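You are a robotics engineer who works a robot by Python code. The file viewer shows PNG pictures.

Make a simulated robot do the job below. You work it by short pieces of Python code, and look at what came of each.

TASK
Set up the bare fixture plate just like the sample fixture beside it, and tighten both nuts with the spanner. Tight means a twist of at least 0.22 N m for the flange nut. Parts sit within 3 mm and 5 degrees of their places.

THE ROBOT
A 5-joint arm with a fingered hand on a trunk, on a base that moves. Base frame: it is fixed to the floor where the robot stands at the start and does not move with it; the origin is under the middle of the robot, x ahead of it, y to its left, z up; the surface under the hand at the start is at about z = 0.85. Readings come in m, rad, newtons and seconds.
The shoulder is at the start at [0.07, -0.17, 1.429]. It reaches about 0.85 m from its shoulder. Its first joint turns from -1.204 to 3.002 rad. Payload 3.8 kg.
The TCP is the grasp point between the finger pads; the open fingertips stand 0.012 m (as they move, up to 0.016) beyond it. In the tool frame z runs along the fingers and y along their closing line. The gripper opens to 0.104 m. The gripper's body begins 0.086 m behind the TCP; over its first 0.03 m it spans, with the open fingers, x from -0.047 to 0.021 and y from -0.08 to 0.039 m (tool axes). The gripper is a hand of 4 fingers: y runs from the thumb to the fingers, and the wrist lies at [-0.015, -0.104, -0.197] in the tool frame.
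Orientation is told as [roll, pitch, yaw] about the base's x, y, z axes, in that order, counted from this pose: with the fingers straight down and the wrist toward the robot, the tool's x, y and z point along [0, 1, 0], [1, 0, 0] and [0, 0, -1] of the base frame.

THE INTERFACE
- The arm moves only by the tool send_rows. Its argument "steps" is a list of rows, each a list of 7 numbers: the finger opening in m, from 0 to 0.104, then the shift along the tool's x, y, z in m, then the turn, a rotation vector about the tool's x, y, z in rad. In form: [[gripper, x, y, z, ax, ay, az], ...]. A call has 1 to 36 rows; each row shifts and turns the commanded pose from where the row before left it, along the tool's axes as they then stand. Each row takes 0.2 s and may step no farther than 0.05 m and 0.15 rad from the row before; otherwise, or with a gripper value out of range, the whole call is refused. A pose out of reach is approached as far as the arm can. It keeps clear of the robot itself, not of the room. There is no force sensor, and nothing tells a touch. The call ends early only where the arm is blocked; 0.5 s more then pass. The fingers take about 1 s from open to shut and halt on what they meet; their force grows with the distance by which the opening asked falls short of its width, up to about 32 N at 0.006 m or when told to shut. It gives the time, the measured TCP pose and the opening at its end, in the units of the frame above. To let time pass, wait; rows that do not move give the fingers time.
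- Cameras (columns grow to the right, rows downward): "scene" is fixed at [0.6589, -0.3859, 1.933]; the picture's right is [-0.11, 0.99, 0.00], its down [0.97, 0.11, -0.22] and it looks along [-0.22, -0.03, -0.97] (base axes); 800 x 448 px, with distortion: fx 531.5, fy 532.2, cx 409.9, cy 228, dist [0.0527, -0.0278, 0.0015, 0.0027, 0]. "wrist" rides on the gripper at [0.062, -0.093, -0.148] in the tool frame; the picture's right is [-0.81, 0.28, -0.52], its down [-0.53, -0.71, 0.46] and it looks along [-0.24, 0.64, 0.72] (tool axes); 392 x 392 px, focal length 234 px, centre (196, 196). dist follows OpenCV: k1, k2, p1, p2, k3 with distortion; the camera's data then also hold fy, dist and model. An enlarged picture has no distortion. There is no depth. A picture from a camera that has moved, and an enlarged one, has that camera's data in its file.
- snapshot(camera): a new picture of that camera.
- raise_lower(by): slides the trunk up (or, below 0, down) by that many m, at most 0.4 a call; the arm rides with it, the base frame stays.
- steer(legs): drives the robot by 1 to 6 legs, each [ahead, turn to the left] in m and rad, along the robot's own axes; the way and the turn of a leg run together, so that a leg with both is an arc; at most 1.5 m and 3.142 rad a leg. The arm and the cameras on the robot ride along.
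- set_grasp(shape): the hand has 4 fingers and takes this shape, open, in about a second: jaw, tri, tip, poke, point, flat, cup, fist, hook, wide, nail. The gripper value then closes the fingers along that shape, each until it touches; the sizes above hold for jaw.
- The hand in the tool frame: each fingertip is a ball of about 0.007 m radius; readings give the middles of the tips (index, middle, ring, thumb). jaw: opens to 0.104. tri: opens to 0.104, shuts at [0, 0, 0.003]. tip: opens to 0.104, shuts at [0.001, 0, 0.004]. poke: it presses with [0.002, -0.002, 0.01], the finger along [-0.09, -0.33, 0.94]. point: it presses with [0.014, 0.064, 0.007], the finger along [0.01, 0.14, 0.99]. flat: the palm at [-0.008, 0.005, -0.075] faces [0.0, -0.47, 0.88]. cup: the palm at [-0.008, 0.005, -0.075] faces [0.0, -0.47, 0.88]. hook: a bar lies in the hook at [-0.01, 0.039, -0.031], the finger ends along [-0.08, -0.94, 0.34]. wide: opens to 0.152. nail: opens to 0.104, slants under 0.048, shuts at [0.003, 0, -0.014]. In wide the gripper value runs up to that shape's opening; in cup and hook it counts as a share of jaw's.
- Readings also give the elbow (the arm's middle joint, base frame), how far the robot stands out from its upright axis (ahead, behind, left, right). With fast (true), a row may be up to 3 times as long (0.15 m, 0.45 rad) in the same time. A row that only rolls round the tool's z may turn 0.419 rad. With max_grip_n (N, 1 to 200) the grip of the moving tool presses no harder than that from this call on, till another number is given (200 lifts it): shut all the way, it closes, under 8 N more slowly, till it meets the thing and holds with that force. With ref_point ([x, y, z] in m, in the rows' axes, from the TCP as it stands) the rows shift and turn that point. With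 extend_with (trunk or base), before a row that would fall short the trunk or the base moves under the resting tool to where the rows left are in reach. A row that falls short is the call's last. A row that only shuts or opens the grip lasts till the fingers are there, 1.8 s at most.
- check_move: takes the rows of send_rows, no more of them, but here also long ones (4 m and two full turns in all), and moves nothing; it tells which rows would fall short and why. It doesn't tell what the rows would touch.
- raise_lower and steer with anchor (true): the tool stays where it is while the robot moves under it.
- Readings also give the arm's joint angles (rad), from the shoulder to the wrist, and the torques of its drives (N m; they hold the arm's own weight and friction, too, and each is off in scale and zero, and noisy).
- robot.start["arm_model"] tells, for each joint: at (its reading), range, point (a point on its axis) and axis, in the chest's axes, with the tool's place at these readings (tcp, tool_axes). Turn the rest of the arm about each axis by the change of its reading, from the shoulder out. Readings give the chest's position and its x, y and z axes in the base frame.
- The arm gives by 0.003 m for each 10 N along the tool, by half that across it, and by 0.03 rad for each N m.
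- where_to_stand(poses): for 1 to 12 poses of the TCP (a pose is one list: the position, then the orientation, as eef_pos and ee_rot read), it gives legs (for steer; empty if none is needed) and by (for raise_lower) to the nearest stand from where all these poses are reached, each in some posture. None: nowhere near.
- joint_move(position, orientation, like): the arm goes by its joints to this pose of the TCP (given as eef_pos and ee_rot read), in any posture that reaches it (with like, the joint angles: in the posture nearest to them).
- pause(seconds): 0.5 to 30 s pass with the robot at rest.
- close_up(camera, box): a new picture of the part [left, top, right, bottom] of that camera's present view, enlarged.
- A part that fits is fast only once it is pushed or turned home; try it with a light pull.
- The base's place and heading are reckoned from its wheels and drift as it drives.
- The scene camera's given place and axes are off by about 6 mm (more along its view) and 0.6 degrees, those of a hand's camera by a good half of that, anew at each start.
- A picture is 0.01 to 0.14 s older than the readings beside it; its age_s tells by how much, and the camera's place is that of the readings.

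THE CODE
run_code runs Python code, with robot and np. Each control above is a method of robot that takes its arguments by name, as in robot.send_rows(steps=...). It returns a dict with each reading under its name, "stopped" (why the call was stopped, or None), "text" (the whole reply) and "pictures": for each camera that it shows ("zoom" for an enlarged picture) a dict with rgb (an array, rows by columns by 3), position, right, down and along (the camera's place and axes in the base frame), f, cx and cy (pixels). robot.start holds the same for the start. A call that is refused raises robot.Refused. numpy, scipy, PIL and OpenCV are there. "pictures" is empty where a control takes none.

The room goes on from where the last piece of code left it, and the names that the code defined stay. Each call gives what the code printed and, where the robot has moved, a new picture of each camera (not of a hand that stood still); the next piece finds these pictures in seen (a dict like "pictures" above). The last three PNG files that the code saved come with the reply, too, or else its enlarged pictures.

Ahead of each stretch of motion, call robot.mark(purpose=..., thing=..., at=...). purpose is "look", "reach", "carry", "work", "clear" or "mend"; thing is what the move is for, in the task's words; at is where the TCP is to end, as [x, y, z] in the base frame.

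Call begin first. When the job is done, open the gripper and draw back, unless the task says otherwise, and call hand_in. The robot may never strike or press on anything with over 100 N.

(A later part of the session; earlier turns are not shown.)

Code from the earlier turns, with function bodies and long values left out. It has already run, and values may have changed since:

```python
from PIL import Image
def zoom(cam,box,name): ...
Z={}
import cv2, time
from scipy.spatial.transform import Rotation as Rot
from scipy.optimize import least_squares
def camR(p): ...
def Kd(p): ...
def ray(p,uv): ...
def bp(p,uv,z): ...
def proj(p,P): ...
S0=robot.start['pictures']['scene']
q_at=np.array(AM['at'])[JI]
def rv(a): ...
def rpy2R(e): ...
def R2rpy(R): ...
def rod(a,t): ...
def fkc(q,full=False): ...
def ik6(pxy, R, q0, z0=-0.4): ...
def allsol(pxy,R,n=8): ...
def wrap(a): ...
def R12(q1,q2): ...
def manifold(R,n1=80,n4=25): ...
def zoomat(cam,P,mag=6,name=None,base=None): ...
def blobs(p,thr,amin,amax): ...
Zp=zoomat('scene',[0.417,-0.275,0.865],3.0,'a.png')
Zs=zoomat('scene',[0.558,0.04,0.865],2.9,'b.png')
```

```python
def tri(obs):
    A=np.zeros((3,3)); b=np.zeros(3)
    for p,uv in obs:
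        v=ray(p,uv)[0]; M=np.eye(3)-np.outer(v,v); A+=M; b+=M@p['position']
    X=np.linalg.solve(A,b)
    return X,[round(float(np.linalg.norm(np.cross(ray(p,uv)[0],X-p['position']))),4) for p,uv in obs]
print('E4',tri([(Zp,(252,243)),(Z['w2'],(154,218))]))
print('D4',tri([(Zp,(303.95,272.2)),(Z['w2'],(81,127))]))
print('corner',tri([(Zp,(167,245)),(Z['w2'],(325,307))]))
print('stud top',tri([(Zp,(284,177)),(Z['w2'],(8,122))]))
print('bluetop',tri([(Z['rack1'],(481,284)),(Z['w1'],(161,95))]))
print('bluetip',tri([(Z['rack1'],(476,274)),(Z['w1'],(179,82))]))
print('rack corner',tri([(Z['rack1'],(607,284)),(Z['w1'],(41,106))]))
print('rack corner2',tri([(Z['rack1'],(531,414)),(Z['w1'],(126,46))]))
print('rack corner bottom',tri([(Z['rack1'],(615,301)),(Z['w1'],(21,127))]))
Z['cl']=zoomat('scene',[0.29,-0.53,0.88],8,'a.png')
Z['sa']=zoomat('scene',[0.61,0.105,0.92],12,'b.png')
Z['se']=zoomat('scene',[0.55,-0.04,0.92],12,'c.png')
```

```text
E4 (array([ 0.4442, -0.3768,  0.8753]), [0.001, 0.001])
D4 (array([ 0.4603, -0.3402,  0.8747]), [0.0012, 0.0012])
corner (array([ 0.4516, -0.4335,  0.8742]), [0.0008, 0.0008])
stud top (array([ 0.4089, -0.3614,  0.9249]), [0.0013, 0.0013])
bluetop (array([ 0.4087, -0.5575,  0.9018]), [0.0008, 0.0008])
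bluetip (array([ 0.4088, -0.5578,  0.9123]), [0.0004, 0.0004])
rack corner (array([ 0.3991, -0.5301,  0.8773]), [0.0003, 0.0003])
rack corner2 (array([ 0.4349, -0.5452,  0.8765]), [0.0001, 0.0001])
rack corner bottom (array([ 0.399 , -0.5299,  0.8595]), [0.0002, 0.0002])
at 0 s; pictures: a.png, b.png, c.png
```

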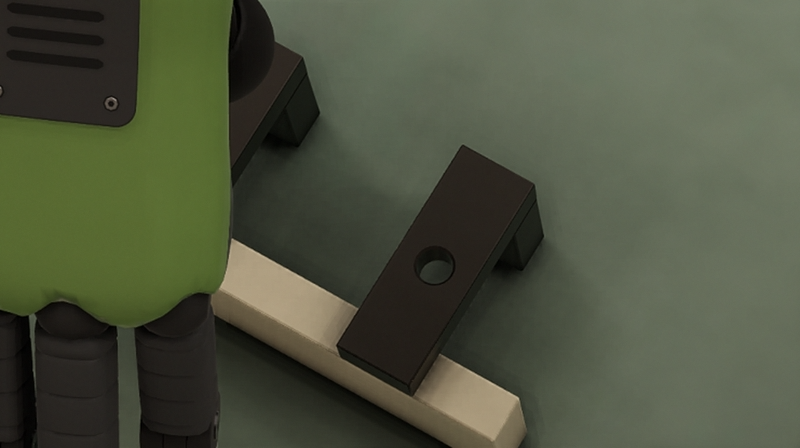

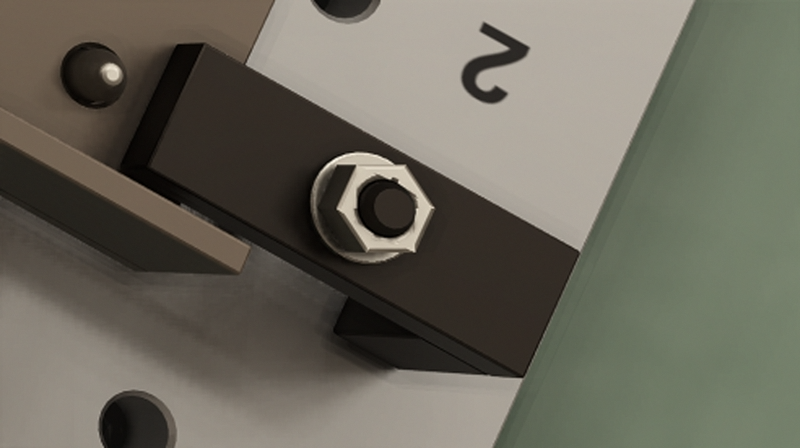

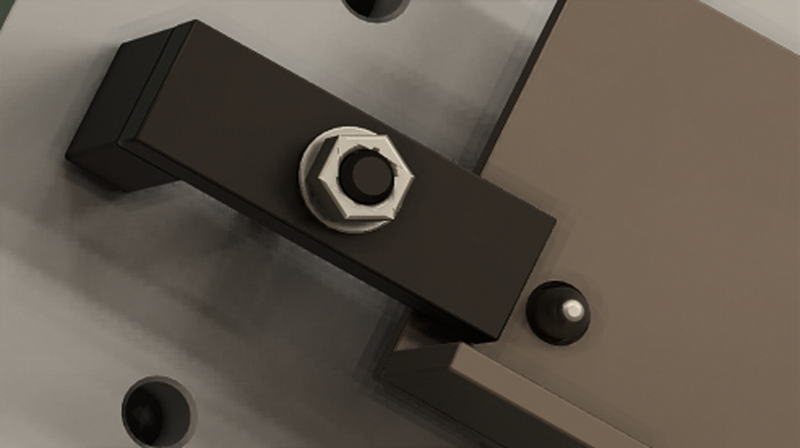

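```python
from scipy.ndimage import map_coordinates, gaussian_filter
def gray(p,ch=None):
    key='_g%s'%str(ch)
    if key not in p:
        a=p['rgb'].astype(float); g=a.mean(2) if ch is None else a@np.array(ch,float)
        p[key]=gaussian_filter(g,0.7)
    return p[key]
def circ(C,r,n=60,R=None,a0=0,a1=2*np.pi):
    t=np.linspace(a0,a1,n,endpoint=False); P=np.c_[r*np.cos(t),r*np.sin(t),0*t]
    if R is not None: P=P@R.T
    return P+np.array(C)
def edge_search(p,uv,nrm,w,pol=0,ch=None,minmag=2.0):
    g=gray(p,ch); s=np.arange(-w,w+0.01,0.25); out=[];ok=[]
    for a,n in zip(uv,nrm):
        pts=a+s[:,None]*n
        if pts.min()<1 or pts[:,0].max()>g.shape[1]-2 or pts[:,1].max()>g.shape[0]-2: out.append(a);ok.append(False);continue
        v=map_coordinates(g,[pts[:,1],pts[:,0]],order=1); d=np.gradient(gaussian_filter(v,2))*4
        d=np.abs(d) if pol==0 else d*pol
        i=np.argmax(d); good=0<i<len(s)-1 and d[i]>minmag
        o=0.5*(d[i-1]-d[i+1])/(d[i-1]-2*d[i]+d[i+1]-1e-12) if good else 0
        out.append(a+(s[i]+o*0.25)*n); ok.append(good)
    return np.array(out),np.array(ok)
def circ_edges(p,C,r,w,pol=0,ch=None,R=None,n=48,minmag=2.0):
    uv=proj(p,circ(C,r,n,R)); t=np.roll(uv,-1,0)-np.roll(uv,1,0); nr=np.c_[t[:,1],-t[:,0]]; nr/=np.linalg.norm(nr,axis=1)[:,None]
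    c=uv.mean(0); nr*=np.sign(((uv-c)*nr).sum(1))[:,None]
    e,ok=edge_search(p,uv,nr,w,pol,ch,minmag); return e[ok]
def fitcirc(P,r=None):
    def f(x): return np.linalg.norm(P[:,:2]-x[:2],axis=1)-(x[2] if r is None else r)
    c=P[:,:2].mean(0); s=least_squares(f,np.r_[c,np.linalg.norm(P[:,:2]-c,axis=1).mean()],loss='cauchy',f_scale=0.00015)
    return s.x,np.median(np.abs(s.fun))
def Rz(a): return rod(np.array([0,0,1.]),a)
# plate frame: origin at C3, +x toward row 4, +y toward column A
def hole(name): return np.array([(int(name[1])-3)*0.04,(2-'ABCDE'.index(name[0]))*0.04,0])
def onplate(pl,v): return np.array(pl[:3])+np.array(v)@Rz(pl[3]).T
c=bp(Zp,(385.15,250.7),0.879); PL=np.r_[c,-np.radians(23.5)]
c=bp(Zs,(440.9,141.95),0.879); SL=np.r_[c+Rz(-0.41)@[0.08,0,0],-0.41]
HB=[a+b for a in 'ABCDE' for b in '1234' if a+b not in('A3','E3')]
HS=['A1','B1','C1','D1','A2','E2','A4','B4','C4','D4','E4']
SOBS=[]
for pl,names,tag in((PL,HB,0),(SL,HS,1)):
    for h in names:
        C=onplate(pl,hole(h)); p=zoomat('scene',C,6)
        for w in (6,3):
            e=circ_edges(p,C-[0,0,0.001],0.0051,w,pol=1); x,res=fitcirc(bp(p,e,0.878)); C=np.r_[x[:2],0.879]
        SOBS.append((tag,h,ray(p,proj(p,np.r_[x[:2],0.878]))[0])); print(tag,h,x,round(res*1e3,3),len(e))
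```

```text
0 A1 [ 0.3983 -0.1805  0.0057] 0.057 48
0 A2 [ 0.435  -0.1965  0.0057] 0.071 48
0 A4 [ 0.5085 -0.2293  0.0053] 0.042 48
0 B1 [ 0.3826 -0.2174  0.0055] 0.079 48
0 B2 [ 0.4189 -0.2332  0.0057] 0.069 48
0 B3 [ 0.456  -0.2498  0.0053] 0.057 48
0 B4 [ 0.4927 -0.266   0.0053] 0.082 48
0 C1 [ 0.3667 -0.2543  0.0054] 0.083 48
0 C2 [ 0.4035 -0.2703  0.0055] 0.087 48
0 C3 [ 0.44   -0.2865  0.0053] 0.062 48
0 C4 [ 0.4767 -0.3023  0.0055] 0.142 48
0 D1 [ 0.3507 -0.2911  0.0054] 0.086 48
0 D2 [ 0.3874 -0.3071  0.0054] 0.11 48
0 D3 [ 0.4241 -0.3231  0.0054] 0.05 48
0 D4 [ 0.4608 -0.3391  0.0054] 0.088 48
0 E1 [ 0.3347 -0.3277  0.0054] 0.081 48
0 E2 [ 0.3714 -0.3437  0.0054] 0.068 48
0 E4 [ 0.4449 -0.3755  0.0056] 0.071 48
1 A1 [0.5341 0.1317 0.0055] 0.055 48
1 B1 [0.518  0.0953 0.0058] 0.086 48
1 C1 [0.502  0.0586 0.0058] 0.075 48
1 D1 [0.486  0.0216 0.0057] 0.1 48
1 A2 [0.5709 0.116  0.0058] 0.061 48
1 E2 [ 0.5068 -0.0314  0.0058] 0.077 48
1 A4 [0.6446 0.083  0.0054] 0.053 48
1 B4 [0.629  0.0463 0.0056] 0.08 48
1 C4 [0.613  0.0095 0.0056] 0.071 48
1 D4 [ 0.5969 -0.0273  0.0055] 0.081 48
1 E4 [ 0.5806 -0.0642  0.0054] 0.049 48
at 0 s; pictures: 079_zoom.png, 080_zoom.png, 081_zoom.png
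```

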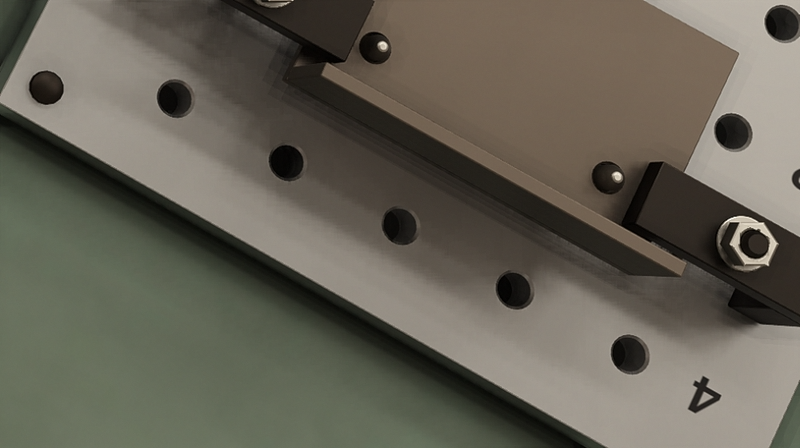

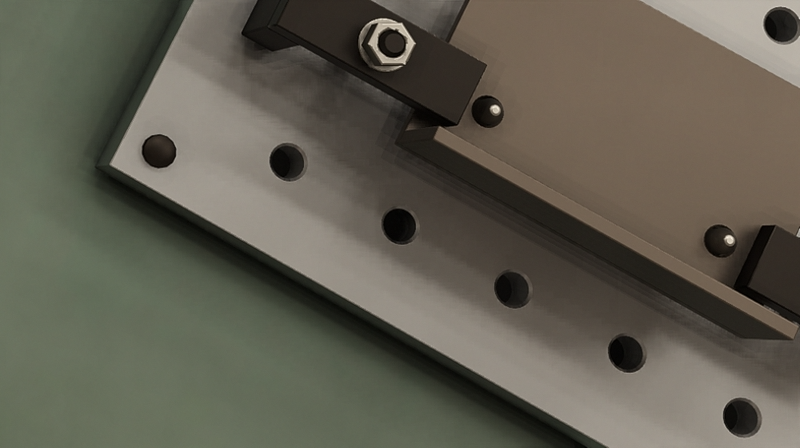

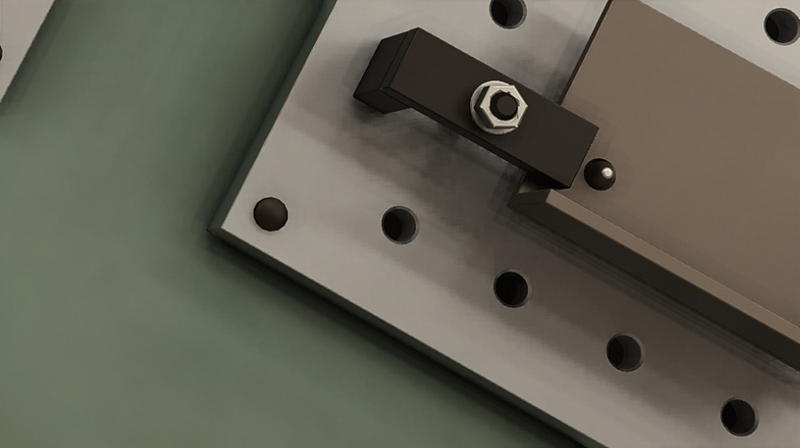

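```python
def outer_edges(p,C,r,w,n=48,frac=0.06,R=None,ch=None,pol=1):
    uv=proj(p,circ(C,r,n,R)); t=np.roll(uv,-1,0)-np.roll(uv,1,0); nr=np.c_[t[:,1],-t[:,0]]; nr/=np.linalg.norm(nr,axis=1)[:,None]
    c=uv.mean(0); nr*=np.sign(((uv-c)*nr).sum(1))[:,None]
    g=gray(p,ch); s=np.arange(-w,w+0.01,0.25); out=[]
    for a,nn in zip(uv,nr):
        pts=a+s[:,None]*nn
        if pts.min()<1 or pts[:,0].max()>g.shape[1]-2 or pts[:,1].max()>g.shape[0]-2: continue
        v=map_coordinates(g,[pts[:,1],pts[:,0]],order=1); d=np.gradient(gaussian_filter(v,1.5))*4*pol
        pk=[i for i in range(1,len(s)-1) if d[i]>=d[i-1] and d[i]>d[i+1] and d[i]>frac*v[-4:].mean()]
        if pk:
            i=pk[-1]; o=0.5*(d[i-1]-d[i+1])/(d[i-1]-2*d[i]+d[i+1]-1e-12); out.append(a+(s[i]+o*0.25)*nn)
    return np.array(out)
SOBS=[]
for pl,names,tag in((PL,HB,0),(SL,HS,1)):
    for h in names:
        C=onplate(pl,hole(h)); p=zoomat('scene',C,8)
        for w in (8,4):
            e=outer_edges(p,C,0.006,w,frac=0.04); x,res=fitcirc(bp(p,e,0.879)); C=np.r_[x[:2],0.879]
        SOBS.append((tag,h,C.copy())); print(tag,h,x,round(res*1e3,3),len(e))
o=np.array(S0['position'])
def f(x):
    dR=rv([x[0],x[1],0]); r=[]
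    for tag,h,C in SOBS:
        v=dR@(C-o); P=o+v*(x[2]-o[2])/v[2]; pl=np.r_[x[3+3*tag:5+3*tag],x[2],x[5+3*tag]]
        r+=list((P-onplate(pl,hole(h)))[:2]*1e3)
    return np.array(r)
s=least_squares(f,np.r_[0,0,0.879,PL[:2],PL[3],SL[:2],SL[3]],loss='soft_l1',f_scale=0.1); print(s.x,np.degrees(s.x[[0,1,5,8]]),s.fun.std())
print(np.sqrt(np.diag(np.linalg.inv(s.jac.T@s.jac)))*s.fun.std())
Image.fromarray(p['rgb'][:50,:50]).save('a.png')
```

```text
0 A1 [ 0.3984 -0.1809  0.0062] 0.024 48
0 A2 [ 0.4351 -0.197   0.0062] 0.018 48
0 A4 [ 0.5085 -0.2291  0.0061] 0.019 48
0 B1 [ 0.3824 -0.2176  0.0062] 0.019 48
0 B2 [ 0.4191 -0.2337  0.0062] 0.023 48
0 B3 [ 0.4559 -0.2498  0.0061] 0.022 48
0 B4 [ 0.4926 -0.2658  0.0061] 0.019 48
0 C1 [ 0.3664 -0.2543  0.0061] 0.017 48
0 C2 [ 0.4031 -0.2704  0.0062] 0.016 48
0 C3 [ 0.4399 -0.2864  0.0062] 0.016 48
0 C4 [ 0.4766 -0.3025  0.0061] 0.017 48
0 D1 [ 0.3504 -0.291   0.0062] 0.026 48
0 D2 [ 0.3872 -0.3071  0.0062] 0.025 48
0 D3 [ 0.4239 -0.3231  0.0061] 0.024 48
0 D4 [ 0.4606 -0.3391  0.0061] 0.013 48
0 E1 [ 0.3345 -0.3277  0.0062] 0.022 48
0 E2 [ 0.3712 -0.3437  0.0062] 0.024 48
0 E4 [ 0.4446 -0.3757  0.0061] 0.023 48
1 A1 [0.5345 0.1318 0.0062] 0.021 48
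1 B1 [0.5184 0.095  0.0062] 0.019 48
1 C1 [0.5024 0.0581 0.0062] 0.021 48
1 D1 [0.4864 0.0213 0.0062] 0.017 48
1 A2 [0.5712 0.1156 0.0062] 0.021 48
1 E2 [ 0.5071 -0.0316  0.0062] 0.025 48
1 A4 [0.6447 0.0832 0.0062] 0.019 48
1 B4 [0.6286 0.0464 0.0062] 0.017 48
1 C4 [0.6129 0.0091 0.0057] 0.112 48
1 D4 [ 0.597  -0.0277  0.0056] 0.102 48
1 E4 [ 0.5805 -0.0639  0.0062] 0.02 48
[-0.0094 -0.0062  0.8764  0.4463 -0.2963 -0.4122  0.5826  0.0152 -0.4121] [ -0.5371  -0.3547 -23.6171 -23.6126] 0.10534954501981941
[0.0012 0.0018 0.0008 0.0018 0.0012 0.0004 0.0019 0.0013 0.0006]
at 0 s; pictures: a.png
```

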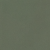

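```python
def uvT(p): return np.array([0.4003*p[0]+0.9164*p[1],0.9164*p[0]-0.4003*p[1]-0.3295])
def legs2pose(legs,st=(0,0,0)):
    x,y,h=st
    for d,a in legs:
        if abs(a)<1e-9: x+=d*np.cos(h); y+=d*np.sin(h)
        else: x+=d/a*(np.sin(h+a)-np.sin(h)); y-=d/a*(np.cos(h+a)-np.cos(h)); h+=a
    return np.array([x,y,h])
for name,P in [('nut1',[.655,-.828,.86]),('nut2',[.77,-.53,.86]),('bracket',[.56,-.75,.88])]:
    for yaw in (-40,-24,0,20,40,60):
        try:
            r=robot.where_to_stand(poses=[P+[0,0,float(np.radians(yaw))]])
            s=legs2pose(r['legs']) if r.get('legs') is not None else None
            print(name,yaw,r['text'][:200].replace('\n','; '), None if s is None else (s,uvT(s)))
        except Exception as e: print(name,yaw,'ERR',e)
zoom('scene',[0,100,260,300],'a.png');zoom('scene',[440,0,720,230],'b.png');zoom('wrist',[0,130,200,392],'c.png');
```

```text
nut1 -40 legs: [[0.0, -1.19], [0.4039, 0.0], [0.0, 0.929]]; by: -0.1 (array([ 0.1501, -0.375 , -0.261 ]), array([-0.2835, -0.0418]))
nut1 -24 legs: [[0.0, -1.405], [0.4562, 0.0], [0.0, 1.143]]; by: -0.2 (array([ 0.0753, -0.4499, -0.262 ]), array([-0.3822, -0.0804]))
nut1 0 legs: [[0.0, -1.571], [0.375, 0.0], [0.0, 1.571]]; by: -0.4 (array([-0.0001, -0.375 ,  0.    ]), array([-0.3437, -0.1795]))
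nut1 20 legs: None; by: None None
nut1 40 legs: None; by: None None
nut1 60 legs: None; by: None None
nut2 -40 legs: [[0.0, -0.588], [0.2704, 0.0], [0.0, 0.588]]; by: -0.1 (array([ 0.225, -0.15 ,  0.   ]), array([-0.0474, -0.0633]))
nut2 -24 legs: [[0.0, -0.983], [0.2704, 0.0], [0.0, 0.983]]; by: -0.1 (array([ 0.1499, -0.225 ,  0.    ]), array([-0.1462, -0.102 ]))
nut2 0 legs: [[0.0, -0.244], [0.3092, 0.0], [0.0, 0.244]]; by: -0.2 (array([ 0.3   , -0.0747,  0.    ]), array([ 0.0517, -0.0246]))
nut2 20 legs: None; by: None None
nut2 40 legs: [[0.0, -1.571], [0.375, 0.0], [0.0, 2.094]]; by: -0.4 (array([-0.0001, -0.375 ,  0.523 ]), array([-0.3437, -0.1795]))
nut2 60 legs: [[0.0, -1.326], [0.3092, 0.0], [0.0, 1.85]]; by: -0.3 (array([ 0.0749, -0.3   ,  0.524 ]), array([-0.2449, -0.1407]))
bracket -40 legs: [[0.0, -1.571], [0.375, 0.0], [0.0, 1.571]]; by: -0.1 (array([-0.0001, -0.375 ,  0.    ]), array([-0.3437, -0.1795]))
bracket -24 legs: [[0.0, -1.405], [0.4562, 0.0], [0.0, 1.405]]; by: 0.0 (array([ 0.0753, -0.4499,  0.    ]), array([-0.3822, -0.0804]))
bracket 0 legs: [[0.0, -1.25], [0.2372, 0.0], [0.0, 1.25]]; by: -0.2 (array([ 0.0748, -0.2251,  0.    ]), array([-0.1763, -0.1709]))
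bracket 20 legs: [[0.0, -0.927], [0.375, 0.0], [0.0, 0.665]]; by: -0.2 (array([ 0.2251, -0.2999, -0.262 ]), array([-0.1848, -0.0032]))
bracket 40 legs: [[0.0, -1.571], [0.45, 0.0], [0.0, 1.833]]; by: -0.2 (array([-0.0001, -0.45  ,  0.262 ]), array([-0.4124, -0.1494]))
bracket 60 legs: [[0.0, -1.326], [0.3092, 0.0], [0.0, 1.326]]; by: -0.3 (array([ 0.0749, -0.3   ,  0.    ]), array([-0.2449, -0.1407]))
at 0 s; pictures: scene, wrist, a.png, b.png, c.png
```

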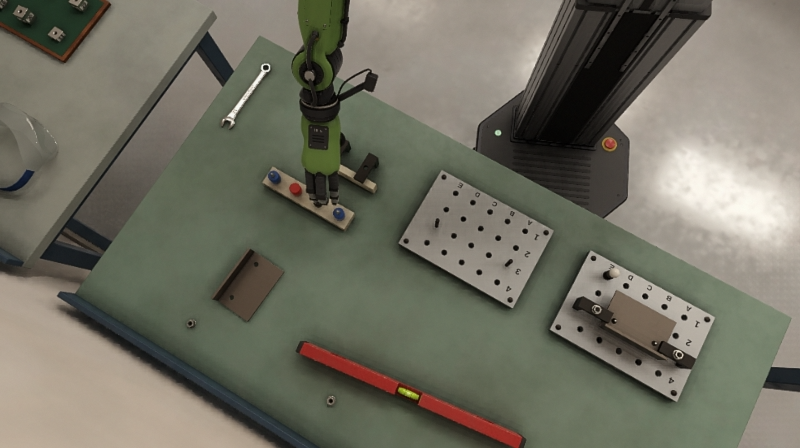

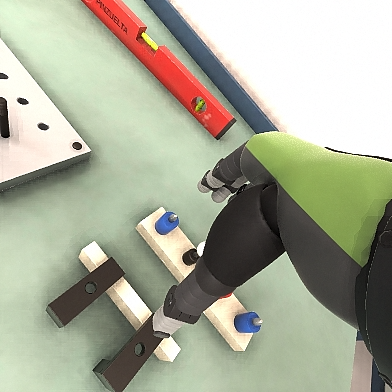

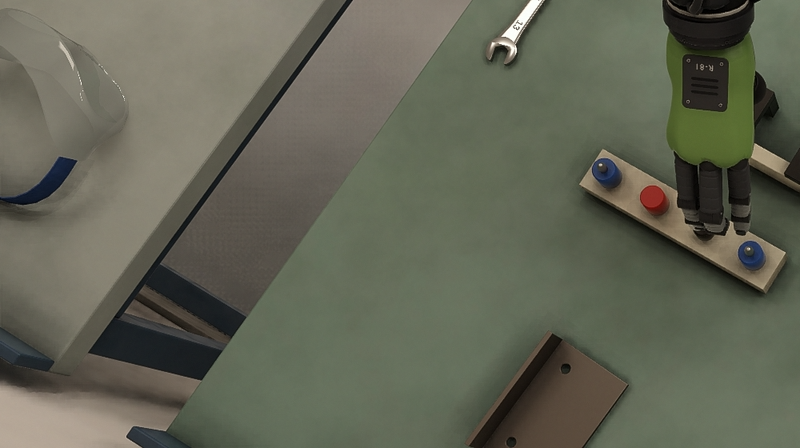

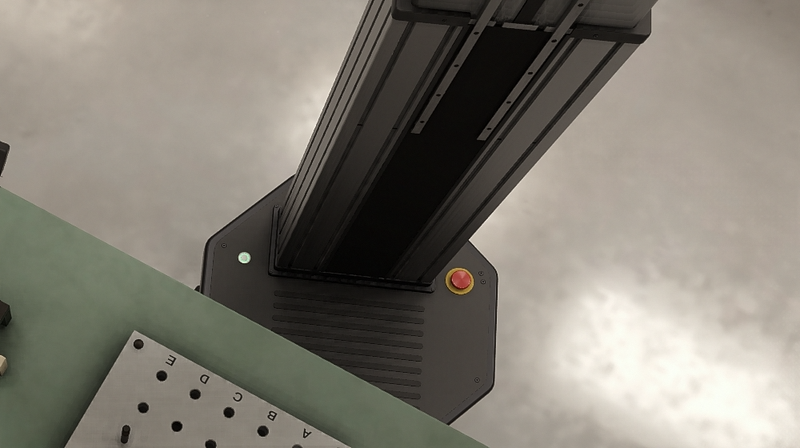

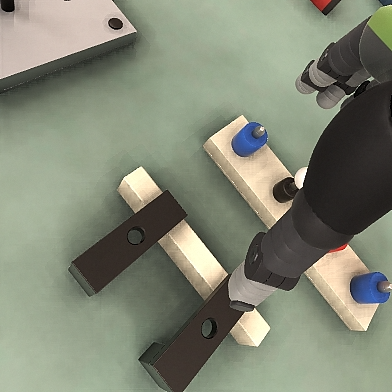

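```python
zb=zoom('scene',[440,0,720,230],'b.png')
for z in (0.15,0.2,0.25,0.3):
    print(z,'base',bp(zb,[(206,243),(201,290),(497,275),(494,386),(450,424),(293,176)],z)[:,:2].round(3).tolist(),'col',bp(zb,[(277,269),(430,286)],z)[:,:2].round(3).tolist())
# column vertical edges: intersect with rays
for z in (0.8,0.9,1.0,1.1):
    print(z,bp(zb,[(392,18),(645,44)],z)[:,:2].round(3).tolist(), bp(zb,[(414,132),(480,140)],z)[:,:2].round(3).tolist())
print(robot.start['text'])
```

```text
0.15 base [[-0.151, -0.23], [-0.059, -0.231], [-0.148, 0.302], [0.063, 0.301], [0.142, 0.225], [-0.303, -0.08]] col [[-0.115, -0.097], [-0.113, 0.181]]
0.2 base [[-0.128, -0.234], [-0.039, -0.236], [-0.126, 0.282], [0.08, 0.282], [0.156, 0.208], [-0.276, -0.089]] col [[-0.093, -0.105], [-0.091, 0.165]]
0.25 base [[-0.106, -0.239], [-0.019, -0.24], [-0.103, 0.263], [0.097, 0.262], [0.171, 0.191], [-0.249, -0.097]] col [[-0.071, -0.113], [-0.07, 0.149]]
0.3 base [[-0.083, -0.243], [0.002, -0.244], [-0.08, 0.244], [0.113, 0.243], [0.185, 0.174], [-0.222, -0.106]] col [[-0.05, -0.121], [-0.048, 0.133]]
0.8 [[-0.177, -0.085], [-0.176, 0.224]] [[-0.026, -0.052], [-0.024, 0.027]]
0.9 [[-0.104, -0.111], [-0.102, 0.17]] [[0.035, -0.081], [0.036, -0.009]]
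1.0 [[-0.03, -0.138], [-0.029, 0.116]] [[0.095, -0.111], [0.097, -0.046]]
1.1 [[0.044, -0.164], [0.045, 0.063]] [[0.156, -0.14], [0.157, -0.082]]
time: 0.0
eef_pos: [0.3502, -0.5622, 0.9803]
ee_rot: [-0.001, -0.001, -0.001]
opening: 0.1035
shape: jaw
fingertips: [[0.006, 0.0577, 0.0033], [-0.0112, 0.0588, 0.0043], [-0.0284, 0.0585, 0.0007], [0.0003, -0.0588, 0.0022]]
joint angles: [-0.925, 1.545, 0.0, 1.436, 0.0, 0.134, 1.545]
joint torques: [4.11, 9.51, 0.0, -0.84, -0.04, 0.07, 0.08]
elbow: [0.0806, -0.5123, 1.4023]
trunk travel left (down, up): [-0.882, 0.058]
robot x, y, heading: [-0.0017, 0.0032, 0.001]
stands out: [0.427, 0.272, 0.309, 0.616]
chest position: [0.0001, -0.0006, 1.4285]
chest axes: [[1.0, 0.0, 0.0], [0.0, 1.0, 0.0003], [0.0, -0.0003, 1.0]]
at 0 s; pictures: b.png
```

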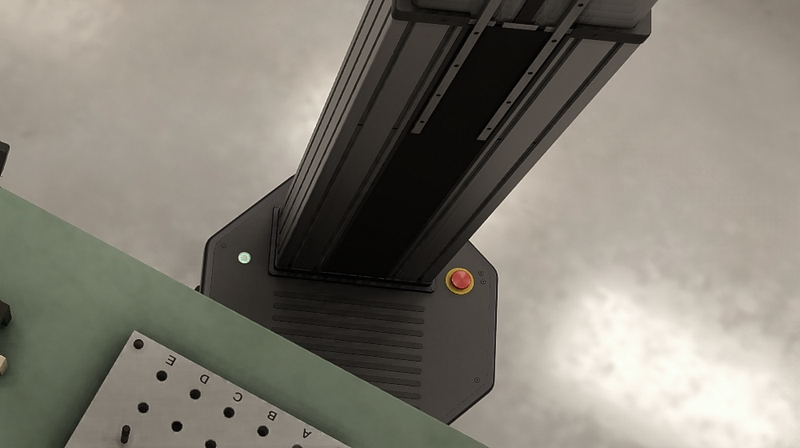

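```python
ST=robot.start
def rowsto(poses,p0,R0,grip):
    rows=[]; g=np.broadcast_to(grip,(len(poses),))
    for (p,R),gg in zip(poses,g):
        rows.append([float(gg)]+[float(v) for v in R0.T@(p-p0)]+[float(v) for v in Rot.from_matrix(R0.T@R).as_rotvec()]); p0,R0=p,R
    return rows
p0,R0=fkc(q_at)
for xy,yaw in [((0.41,-0.56),0),((0.43,-0.33),0),((0.46,-0.26),50),((0.35,-0.7),0),((0.3,-0.52),66),((0.55,-0.55),-20),((0.35,-0.33),-10),((0.45,-0.4),90)]:
    q,z,e=ik6(np.array(xy),rpy2R([0,0,np.radians(yaw)]),q_at)
    ps=[fkc(q_at+(q-q_at)*s) for s in np.linspace(0,1,25)[1:]]
    r=robot.check_move(steps=rowsto(ps,p0,R0,0.1))
    tips=np.array(r['fingertips at the last pose, as now bent (base frame)'])
    exp=np.array(ST['fingertips'])@ps[-1][1].T+ps[-1][0]+[0,-0.0006,1.4285]
    print(xy,yaw,q.round(2),round(z,3),round(e,5),r['text'].split('\n')[0][:150],(tips-exp).mean(0))
```

```text
(0.41, -0.56) 0 [-0.93  1.73  1.42  0.15  1.73] -0.402 0.0 every row is in reach [ 0.0002  0.0007 -0.    ]
(0.43, -0.33) 0 [-0.92  2.12  2.16 -0.59  2.12] -0.357 0.0 every row is in reach [0.0002 0.0007 0.0009]
(0.46, -0.26) 50 [-0.64  2.3   2.03  0.21  1.66] -0.245 0.0 every row is in reach [-0.0001  0.0004  0.0012]
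(0.35, -0.7) 0 [-0.93  1.66  0.85  0.72  1.66] -0.345 0.0 every row is in reach [0.0002 0.0007 0.0007]
(0.3, -0.52) 66 [-1.14  1.77  1.23  0.93  0.74] -0.421 0.0 every row is in reach [0.0001 0.0004 0.0009]
(0.55, -0.55) -20 [-1.12  2.23  1.26  0.05  2.53] -0.337 0.0 every row is in reach [-0.0002  0.0001  0.0008]
(0.35, -0.33) -10 [-0.96  1.79  2.35 -0.89  1.94] -0.383 0.0 every row is in reach [0.0001 0.0003 0.0014]
(0.45, -0.4) 90 [-0.92  2.25  1.35  1.1   0.9 ] -0.274 0.0 every row is in reach [-0.0001  0.0008  0.0011]
at 0 s; pictures: scene, wrist
```

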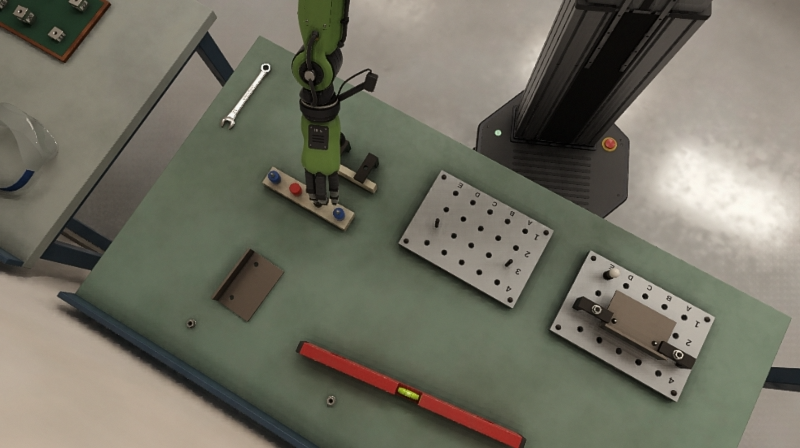

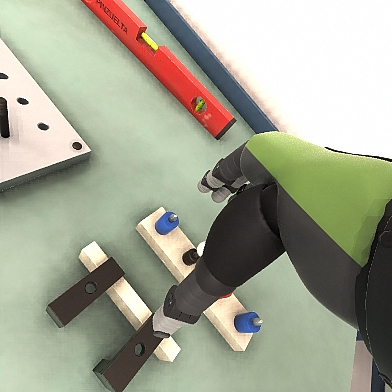

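```python
SOBS=[s_ for s_ in SOBS if not(s_[0]==1 and s_[1] in('C4','D4'))]
RS0=camR(S0); PS0=np.array(S0['position'])
SRAY=[(t,h,(C-PS0)/np.linalg.norm(C-PS0)) for t,h,C in SOBS]   # nominal rays
CAL=dict(sr=np.array([-0.0094,-0.0062,0]),sp=np.zeros(3),wr=np.zeros(3),wp=np.zeros(3))
def fix(p):
    q=dict(p); R=camR(p)
    if np.linalg.norm(np.array(p['position'])-PS0)<1e-3:
        R=R@rv(CAL['sr']).T; q['position']=PS0+CAL['sp']
    else:
        q['position']=np.array(p['position'])+CAL['wp']@R; R=rv(CAL['wr']).T@R
    q['right'],q['down'],q['along']=R; return q
# pairs seen by both cameras (scene pic, uv, wrist pic, uv)
PAIRS=[(Z['rack1'],(481,284),Z['w1'],(161,95)),(Z['rack1'],(607,284),Z['w1'],(41,106)),(Z['rack1'],(531,414),Z['w1'],(126,46)),
(Z['cl'],(434.5,265.5),Z['w3'],(159,173)),(Z['cl'],(336,348),Z['w3'],(263,131)),(Z['cl'],(409,386),Z['w3'],(221,81)),(Z['cl'],(462,146),Z['w3'],(80,289)),(Z['cl'],(535,184),Z['w3'],(30,227))]
WH=[(Z['w2'],0,'E4',(154,218.5)),(Z['w2'],0,'D4',(81,127.5))]
def setx(x):
    CAL.update(sr=x[0:3],sp=x[3:6],wr=x[6:9],wp=x[9:12]); return np.r_[x[12:16]],np.r_[x[16:18],x[14],x[18]]
def perp(o,v,P): return np.cross(v,P-o)
def fBA(x):
    pl=setx(x); r=[x[0:3]/0.008,x[3:6]/np.array([.004,.004,.008]),x[6:9]/0.004,x[9:12]/0.0025]
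    dR=rv(x[0:3]); o=PS0+x[3:6]
    for t,h,v in SRAY: r.append(perp(o,dR@v,onplate(pl[t],hole(h)))/0.00004)
    for p,t,h,uv in WH:
        q=fix(p); r.append(perp(q['position'],ray(q,uv)[0],onplate(pl[t],hole(h)))/0.0004)
    for a,ua,b,ub in PAIRS:
        a,b=fix(a),fix(b); n=np.cross(ray(a,ua)[0],ray(b,ub)[0]); r.append([(a['position']-b['position'])@n/np.linalg.norm(n)/0.0004])
    return np.concatenate(r)
XB=np.r_[CAL['sr'],np.zeros(9),0.4463,-0.2963,0.8764,-0.4122,0.5826,0.0152,-0.4121]
s=least_squares(fBA,XB,x_scale=0.001); XB=s.x; PL,SL=setx(XB); print(CAL,PL,SL); print(np.sqrt(np.diag(np.linalg.inv(s.jac.T@s.jac)))); print(s.fun[-14:], s.fun[12:-14].std())
for a,ua,b,ub in PAIRS: print(tri([(fix(a),ua),(fix(b),ub)]))
def zon(p,uv,xy):
    v=ray(p,uv)[0]; o=p['position']; t=(np.array(xy[:2])-o[:2])@v[:2]/(v[:2]@v[:2]); P=o+t*v; return round((P[2]-PL[2])*1e3,1),round(np.linalg.norm(P[:2]-xy[:2])*1e3,2)
sa,se,sb=fix(Z['sa']),fix(Z['se']),fix(Z['studA'])
A3s=onplate(SL,hole('A3'));E3s=onplate(SL,hole('E3'))
print('A nut top',zon(sa,(385.5,208.5),A3s),'stud top',zon(sa,(394,208),A3s),'flange',zon(sa,(360,208),A3s))
print('E nut top',zon(se,(366.5,177),E3s),'stud top',zon(se,(372,176),E3s),'flange',zon(se,(350,179.5),E3s))
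print('pin tip',zon(sa,(113,73),onplate(SL,hole('B3'))),'hole',zon(sa,(93.5,75),onplate(SL,hole('B3'))),zon(se,(558.5,313),onplate(SL,hole('D3'))))
print('bare stud top',zon(sb,(414.5,274),onplate(PL,hole('A3'))))
print('ball',zon(fix(Z['s1']),(399.5,107),onplate(SL,hole('E1'))))
```

```text
{'sr': array([-0.0083, -0.005 , -0.0015]), 'sp': array([-0.0014,  0.0056, -0.0054]), 'wr': array([-0.0015,  0.001 ,  0.0011]), 'wp': array([0.0022, 0.0005, 0.0005])} [ 0.4438 -0.2893  0.8714 -0.4137] [ 0.5805  0.0221  0.8714 -0.4138]
[0.0004 0.0006 0.0036 0.0023 0.0025 0.0026 0.0037 0.0036 0.0037 0.0022 0.0022 0.0023 0.0024 0.0022 0.0025 0.0037 0.0029 0.0024 0.0037]
[-0.3285 -0.0564 -0.2682 -0.1694 -0.1782 -0.2454  0.9275  0.1595 -2.352   0.6436  1.0373  0.678  -0.1116 -1.534 ] 0.44063912302521757
(array([ 0.4123, -0.5607,  0.8974]), [0.0002, 0.0002])
(array([ 0.4027, -0.5332,  0.8719]), [0.0, 0.0])
(array([ 0.4387, -0.5483,  0.8721]), [0.0005, 0.0005])
(array([ 0.3103, -0.5195,  0.8923]), [0.0001, 0.0001])
(array([ 0.3346, -0.5418,  0.8912]), [0.0002, 0.0002])
(array([ 0.3427, -0.522 ,  0.8912]), [0.0001, 0.0001])
(array([ 0.2774, -0.5168,  0.8924]), [0.0, 0.0])
(array([ 0.2856, -0.4971,  0.8918]), [0.0003, 0.0003])
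A nut top (np.float64(48.3), np.float64(0.13)) stud top (np.float64(51.0), np.float64(0.03)) flange (np.float64(40.1), np.float64(0.12))
E nut top (np.float64(48.4), np.float64(0.12)) stud top (np.float64(51.0), np.float64(0.15)) flange (np.float64(40.8), np.float64(0.04))
pin tip (np.float64(37.4), np.float64(0.18)) hole (np.float64(30.4), np.float64(0.04)) (np.float64(30.4), np.float64(0.08))
bare stud top (np.float64(50.6), np.float64(0.1))
ball (np.float64(39.9), np.float64(0.06))
at 0 s; pictures: none, as the robot has not moved
```

```python
QC=q_at.copy(); CMD=fkc(QC); LAST=robot.start; GRIP=0.1035; LOG=[]
def chest():
    A=np.array(LAST['chest axes']).T; u,_,vt=np.linalg.svd(A); return np.array(LAST['chest position']),u@vt
def meas(r=None):
    r=r or LAST; return np.array(r['eef_pos']),rpy2R(r['ee_rot'])
def toW(p,R): c,A=chest(); return c+A@p,A@R
def toC(p,R): c,A=chest(); return A.T@(np.array(p)-c),A.T@R
def upd(r,show=True):
    global LAST
    if 'eef_pos' in r: LAST=r
    p,R=meas(); pc,Rc=toW(*CMD); LOG.append({k:v for k,v in r.items() if k not in('pictures',)})
    if show: print('t',r.get('time'),'stop',r['stopped'],'pos',p,'rpy',np.degrees(R2rpy(R)).round(2),'open',r.get('opening'),'err mm',((p-pc)*1e3).round(1),'deg',np.degrees(Rot.from_matrix(R@Rc.T).as_rotvec()).round(2),'chest z',LAST['chest position'][2])
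    return r
def smooth(n):
    s=np.linspace(0,1,n+1)[1:]; return 0.5*(s+s*s*(3-2*s))-0.25*0 if n<4 else s*s*(3-2*s)*0.8+0.2*s
def plan(xy,R,via=None,q0=None,vmax=0.042,wmax=0.13,nmin=1):
    """fingers as R (world), TCP at world xy; z follows the arm's reachable set"""
    q0=QC if q0 is None else q0
    pa,Ra=fkc(q0); c,A=chest(); pb,Rb=toC(np.r_[xy[:2],c[2]+pa[2]],R); w=Rot.from_matrix(Rb@Ra.T).as_rotvec()
    pm=(pa+pb)/2 if via is None else 2*toC(np.r_[via[:2],c[2]+pa[2]],R)[0]-(pa+pb)/2
    n=max(nmin,int(np.ceil(max(np.linalg.norm((pb-pa)[:2])/vmax,np.linalg.norm(w)/wmax)*1.3)))
    while True:
        qs=[];q=q0
        for s in smooth(n):
            P=(1-s)**2*pa+2*s*(1-s)*pm+s*s*pb
            q,z,e=ik6(P[:2],rv(w*s)@Ra,q)
            if e>1e-4: raise Exception('no IK at s=%.2f e=%.4f q=%s'%(s,e,q))
            qs.append(q)
        rows=np.array(rowsto([fkc(q) for q in qs],pa,Ra,0))
        dq=np.abs(np.diff(np.vstack([q0]+qs),axis=0)).max()
        if np.linalg.norm(rows[:,1:4],axis=1).max()<vmax*1.12 and np.linalg.norm(rows[:,4:],axis=1).max()<wmax*1.12 and dq<0.25: return qs
        n+=1
        if n>60: raise Exception('too long')
def showpath(qs):
    for q in qs:
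        p,R=toW(*fkc(q)); print('  ',p.round(3),np.degrees(R2rpy(R)).round(1),q.round(2))
def go(qs,grip=None,show=True,check=True,**kw):
    global QC,CMD,GRIP
    if grip is None: g=[GRIP]*len(qs)
    elif np.ndim(grip)==0: g=list(GRIP+(grip-GRIP)*np.minimum(1,np.arange(1,len(qs)+1)/max(1,len(qs)-1)))
    else: g=list(grip)
    for i in range(0,len(qs),36):
        part=qs[i:i+36]; rows=rowsto([fkc(q) for q in part],*CMD,g[i:i+36])
        if check:
            c=robot.check_move(steps=rows)
            if c.get('would fall short'): raise Exception(c['text'])
        r=robot.send_rows(steps=rows,**kw); QC=np.array(part[-1]); CMD=fkc(QC); GRIP=g[i:i+36][-1]; upd(r,show)
        if r['stopped']: print(r['text']); break
    return r
def grip(g,n=None,show=True):
    global GRIP
    kw={} if n is None else dict(max_grip_n=n)
    GRIP=g; r=upd(robot.send_rows(steps=[[g,0,0,0,0,0,0]],**kw),show)
    if show: print('   tips',r['fingertips'])
    return r
def trunk(by,show=True): return upd(robot.raise_lower(by=float(by)),show)
def trunkto(z,show=True): return trunk(z-toW(*CMD)[0][2],show)
def Ryaw(d): return rpy2R([0,0,np.radians(d)])
def mark(purpose,thing,at): robot.mark(purpose=purpose,thing=thing,at=[round(float(v),4) for v in at])
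def snap(cam): return robot.snapshot(camera=cam)['pictures'][cam]
BL1=np.array([0.4123,-0.5607,0.8974])
for h in('D3','B3','C2','E1'):
    for y in(0,10,20,30,50):
        q,z,e=ik6(onplate(PL,hole(h))[:2],Ryaw(y),np.array([-0.9,2.1,2.1,-0.3,2.0])); print(h,y,q.round(2),round(z,3),round(e,4))
qs=plan(BL1,Ryaw(0),nmin=5); showpath(qs)
mark('reach','blue locating pin',[BL1[0],BL1[1],0.891])
r=upd(robot.set_grasp(shape='tri')); print(r['fingertips'])
r=go(qs,0.045); print(r['fingertips'])
```

```text
D3 0 [-0.92  2.13  2.18 -0.61  2.13] -0.356 0.0
D3 10 [-0.88  2.05  2.13 -0.44  1.91] -0.354 0.0
D3 20 [-0.86  2.01  2.08 -0.28  1.74] -0.354 0.0
D3 30 [-0.85  2.    2.01 -0.11  1.6 ] -0.352 0.0
D3 50 [-0.84  2.06  1.89  0.23  1.36] -0.34 0.0
B3 0 [-0.92  2.57  2.25 -0.68  2.57] -0.317 0.0013
B3 10 [-0.8   2.46  2.25 -0.51  2.33] -0.291 0.0
B3 20 [-0.73  2.38  2.22 -0.34  2.12] -0.277 0.0
B3 30 [-0.69  2.33  2.17 -0.17  1.95] -0.266 0.0
B3 50 [-0.61  2.32  2.04  0.21  1.69] -0.235 0.0
C2 0 [-0.92  2.29  2.37 -0.8   2.29] -0.334 0.0
C2 10 [-0.86  2.17  2.33 -0.63  2.03] -0.33 0.0
C2 20 [-0.83  2.1   2.28 -0.47  1.83] -0.332 0.0
C2 30 [-0.82  2.07  2.22 -0.3   1.66] -0.334 0.0
C2 50 [-0.81  2.1   2.09  0.04  1.41] -0.33 0.0
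E1 0 [-0.93  1.61  2.28 -0.71  1.61] -0.403 0.0
E1 10 [-0.93  1.6   2.21 -0.53  1.46] -0.414 0.0
E1 20 [-0.94  1.62  2.14 -0.36  1.34] -0.421 0.0
E1 30 [-0.96  1.67  2.08 -0.2   1.24] -0.423 0.0
E1 50 [-1.    1.8   1.97  0.1   1.07] -0.42 0.0
   [ 0.358 -0.561  0.986] [ 0. -0.  0.] [-0.93  1.57  1.44  0.13  1.57]
   [ 0.373 -0.561  0.997] [ 0. -0.  0.] [-0.93  1.61  1.44  0.13  1.61]
   [ 0.39  -0.561  1.01 ] [ 0. -0.  0.] [-0.93  1.67  1.43  0.14  1.67]
   [ 0.405 -0.561  1.022] [ 0. -0.  0.] [-0.93  1.71  1.42  0.15  1.71]
   [ 0.412 -0.561  1.028] [-0. -0. -0.] [-0.93  1.74  1.42  0.15  1.74]
t 0.9 stop None pos [ 0.3501 -0.5622  0.9803] rpy [-0.06 -0.06 -0.06] open 0.1019 err mm [-0.4 -0.8  0.3] deg [-0.06 -0.05 -0.06] chest z 1.4285
[[0.009, 0.0576, 0.0025], [-0.0088, 0.0593, 0.0047], [-0.0256, -0.0082, -0.0497], [0.0003, -0.0588, 0.0022]]
t 3.0 stop None pos [ 0.4116 -0.5609  1.0286] rpy [-0.06 -0.06 -0.06] open 0.0435 err mm [-0.7 -0.1  0.4] deg [-0.06 -0.06 -0.06] chest z 1.4286
[[0.0091, 0.0292, 0.004], [-0.0086, 0.0287, 0.0046], [-0.0248, -0.0068, -0.0556], [0.0001, -0.0305, 0.0033]]
at 3 s; pictures: scene, wrist
```

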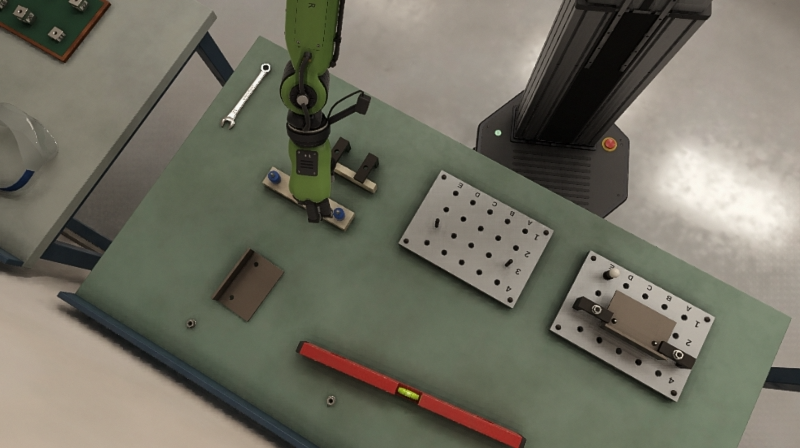

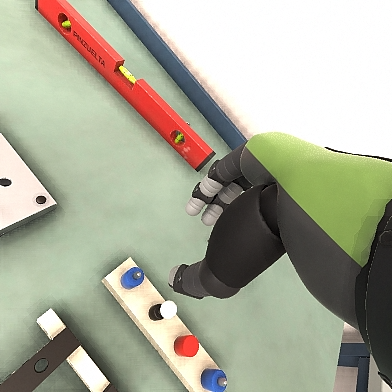

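```python
def wz(P,mag=6,name=None,base=None):
    base=base or snap('wrist'); u,v=proj(fix(base),P); w=196/mag; u=np.clip(u,w,392-w); v=np.clip(v,w,392-w)
    p=robot.close_up(camera='wrist',box=[float(u-w),float(v-w),float(u+w),float(v+w)])['pictures']['zoom']
    if name: Image.fromarray(p['rgb']).save(name)
    return p
def sz(P,mag=6,name=None):
    u,v=proj(fix(S0),P); w,h=400/mag,224/mag; u=np.clip(u,w,800-w); v=np.clip(v,h,448-h)
    p=robot.close_up(camera='scene',box=[float(u-w),float(v-h),float(u+w),float(v+h)])['pictures']['zoom']
    if name: Image.fromarray(p['rgb']).save(name)
    return p
def draw(p,curves,k=2,col=(0,255,0),pts=None,crop=None):
    im=cv2.resize(p['rgb'],None,fx=k,fy=k,interpolation=cv2.INTER_CUBIC); q=fix(p)
    for c in curves:
        uv=(proj(q,c).reshape(-1,2)+0.5)*k-0.5
        for a in uv: cv2.circle(im,(int(round(a[0])),int(round(a[1]))),1 if len(uv)>4 else 2,col,-1)
    if crop: im=im[crop[1]*k:crop[3]*k,crop[0]*k:crop[2]*k]
    return im
def save(name,*ims):
    h=max(i.shape[0] for i in ims); Image.fromarray(np.hstack([np.pad(i,((0,h-i.shape[0]),(0,0),(0,0))) for i in ims])).save(name)
def seg(a,b,n=20): return np.linspace(a,b,n)
up=np.array([0,0,1.])
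def pinmodel(top,h=0.025): return [circ(top,0.01,30),circ(top-h*up,0.01,30)]
W1=snap('wrist')
rackdir=Rz(PL[3])@[0,-1,0]
PINS={'b1':BL1}
PINS['red']=bp(fix(Z['rack2']),(473,275),BL1[2]); PINS['b2']=bp(fix(Z['rack2']),(300,177.5),BL1[2]); PINS['ball']=(PINS['b1']+PINS['red'])/2
print(PINS)
w1={k:wz(v-0.008*up,6,base=W1) for k,v in PINS.items()}
save('a.png',*[draw(w1[k],pinmodel(PINS[k])) for k in('b1','ball')])
save('b.png',*[draw(w1[k],pinmodel(PINS[k])) for k in('red','b2')])
Z['cl2']=sz([0.30,-0.55,0.89],8,'c.png')
w1['pl']=wz(onplate(PL,hole('E4'))+[0,-0.02,0],5,base=W1)
```

```text
{'b1': array([ 0.4123, -0.5607,  0.8974]), 'red': array([ 0.371 , -0.6555,  0.8974]), 'b2': array([ 0.3502, -0.7034,  0.8974]), 'ball': array([ 0.3916, -0.6081,  0.8974])}
at 3 s; pictures: a.png, b.png, c.png
```

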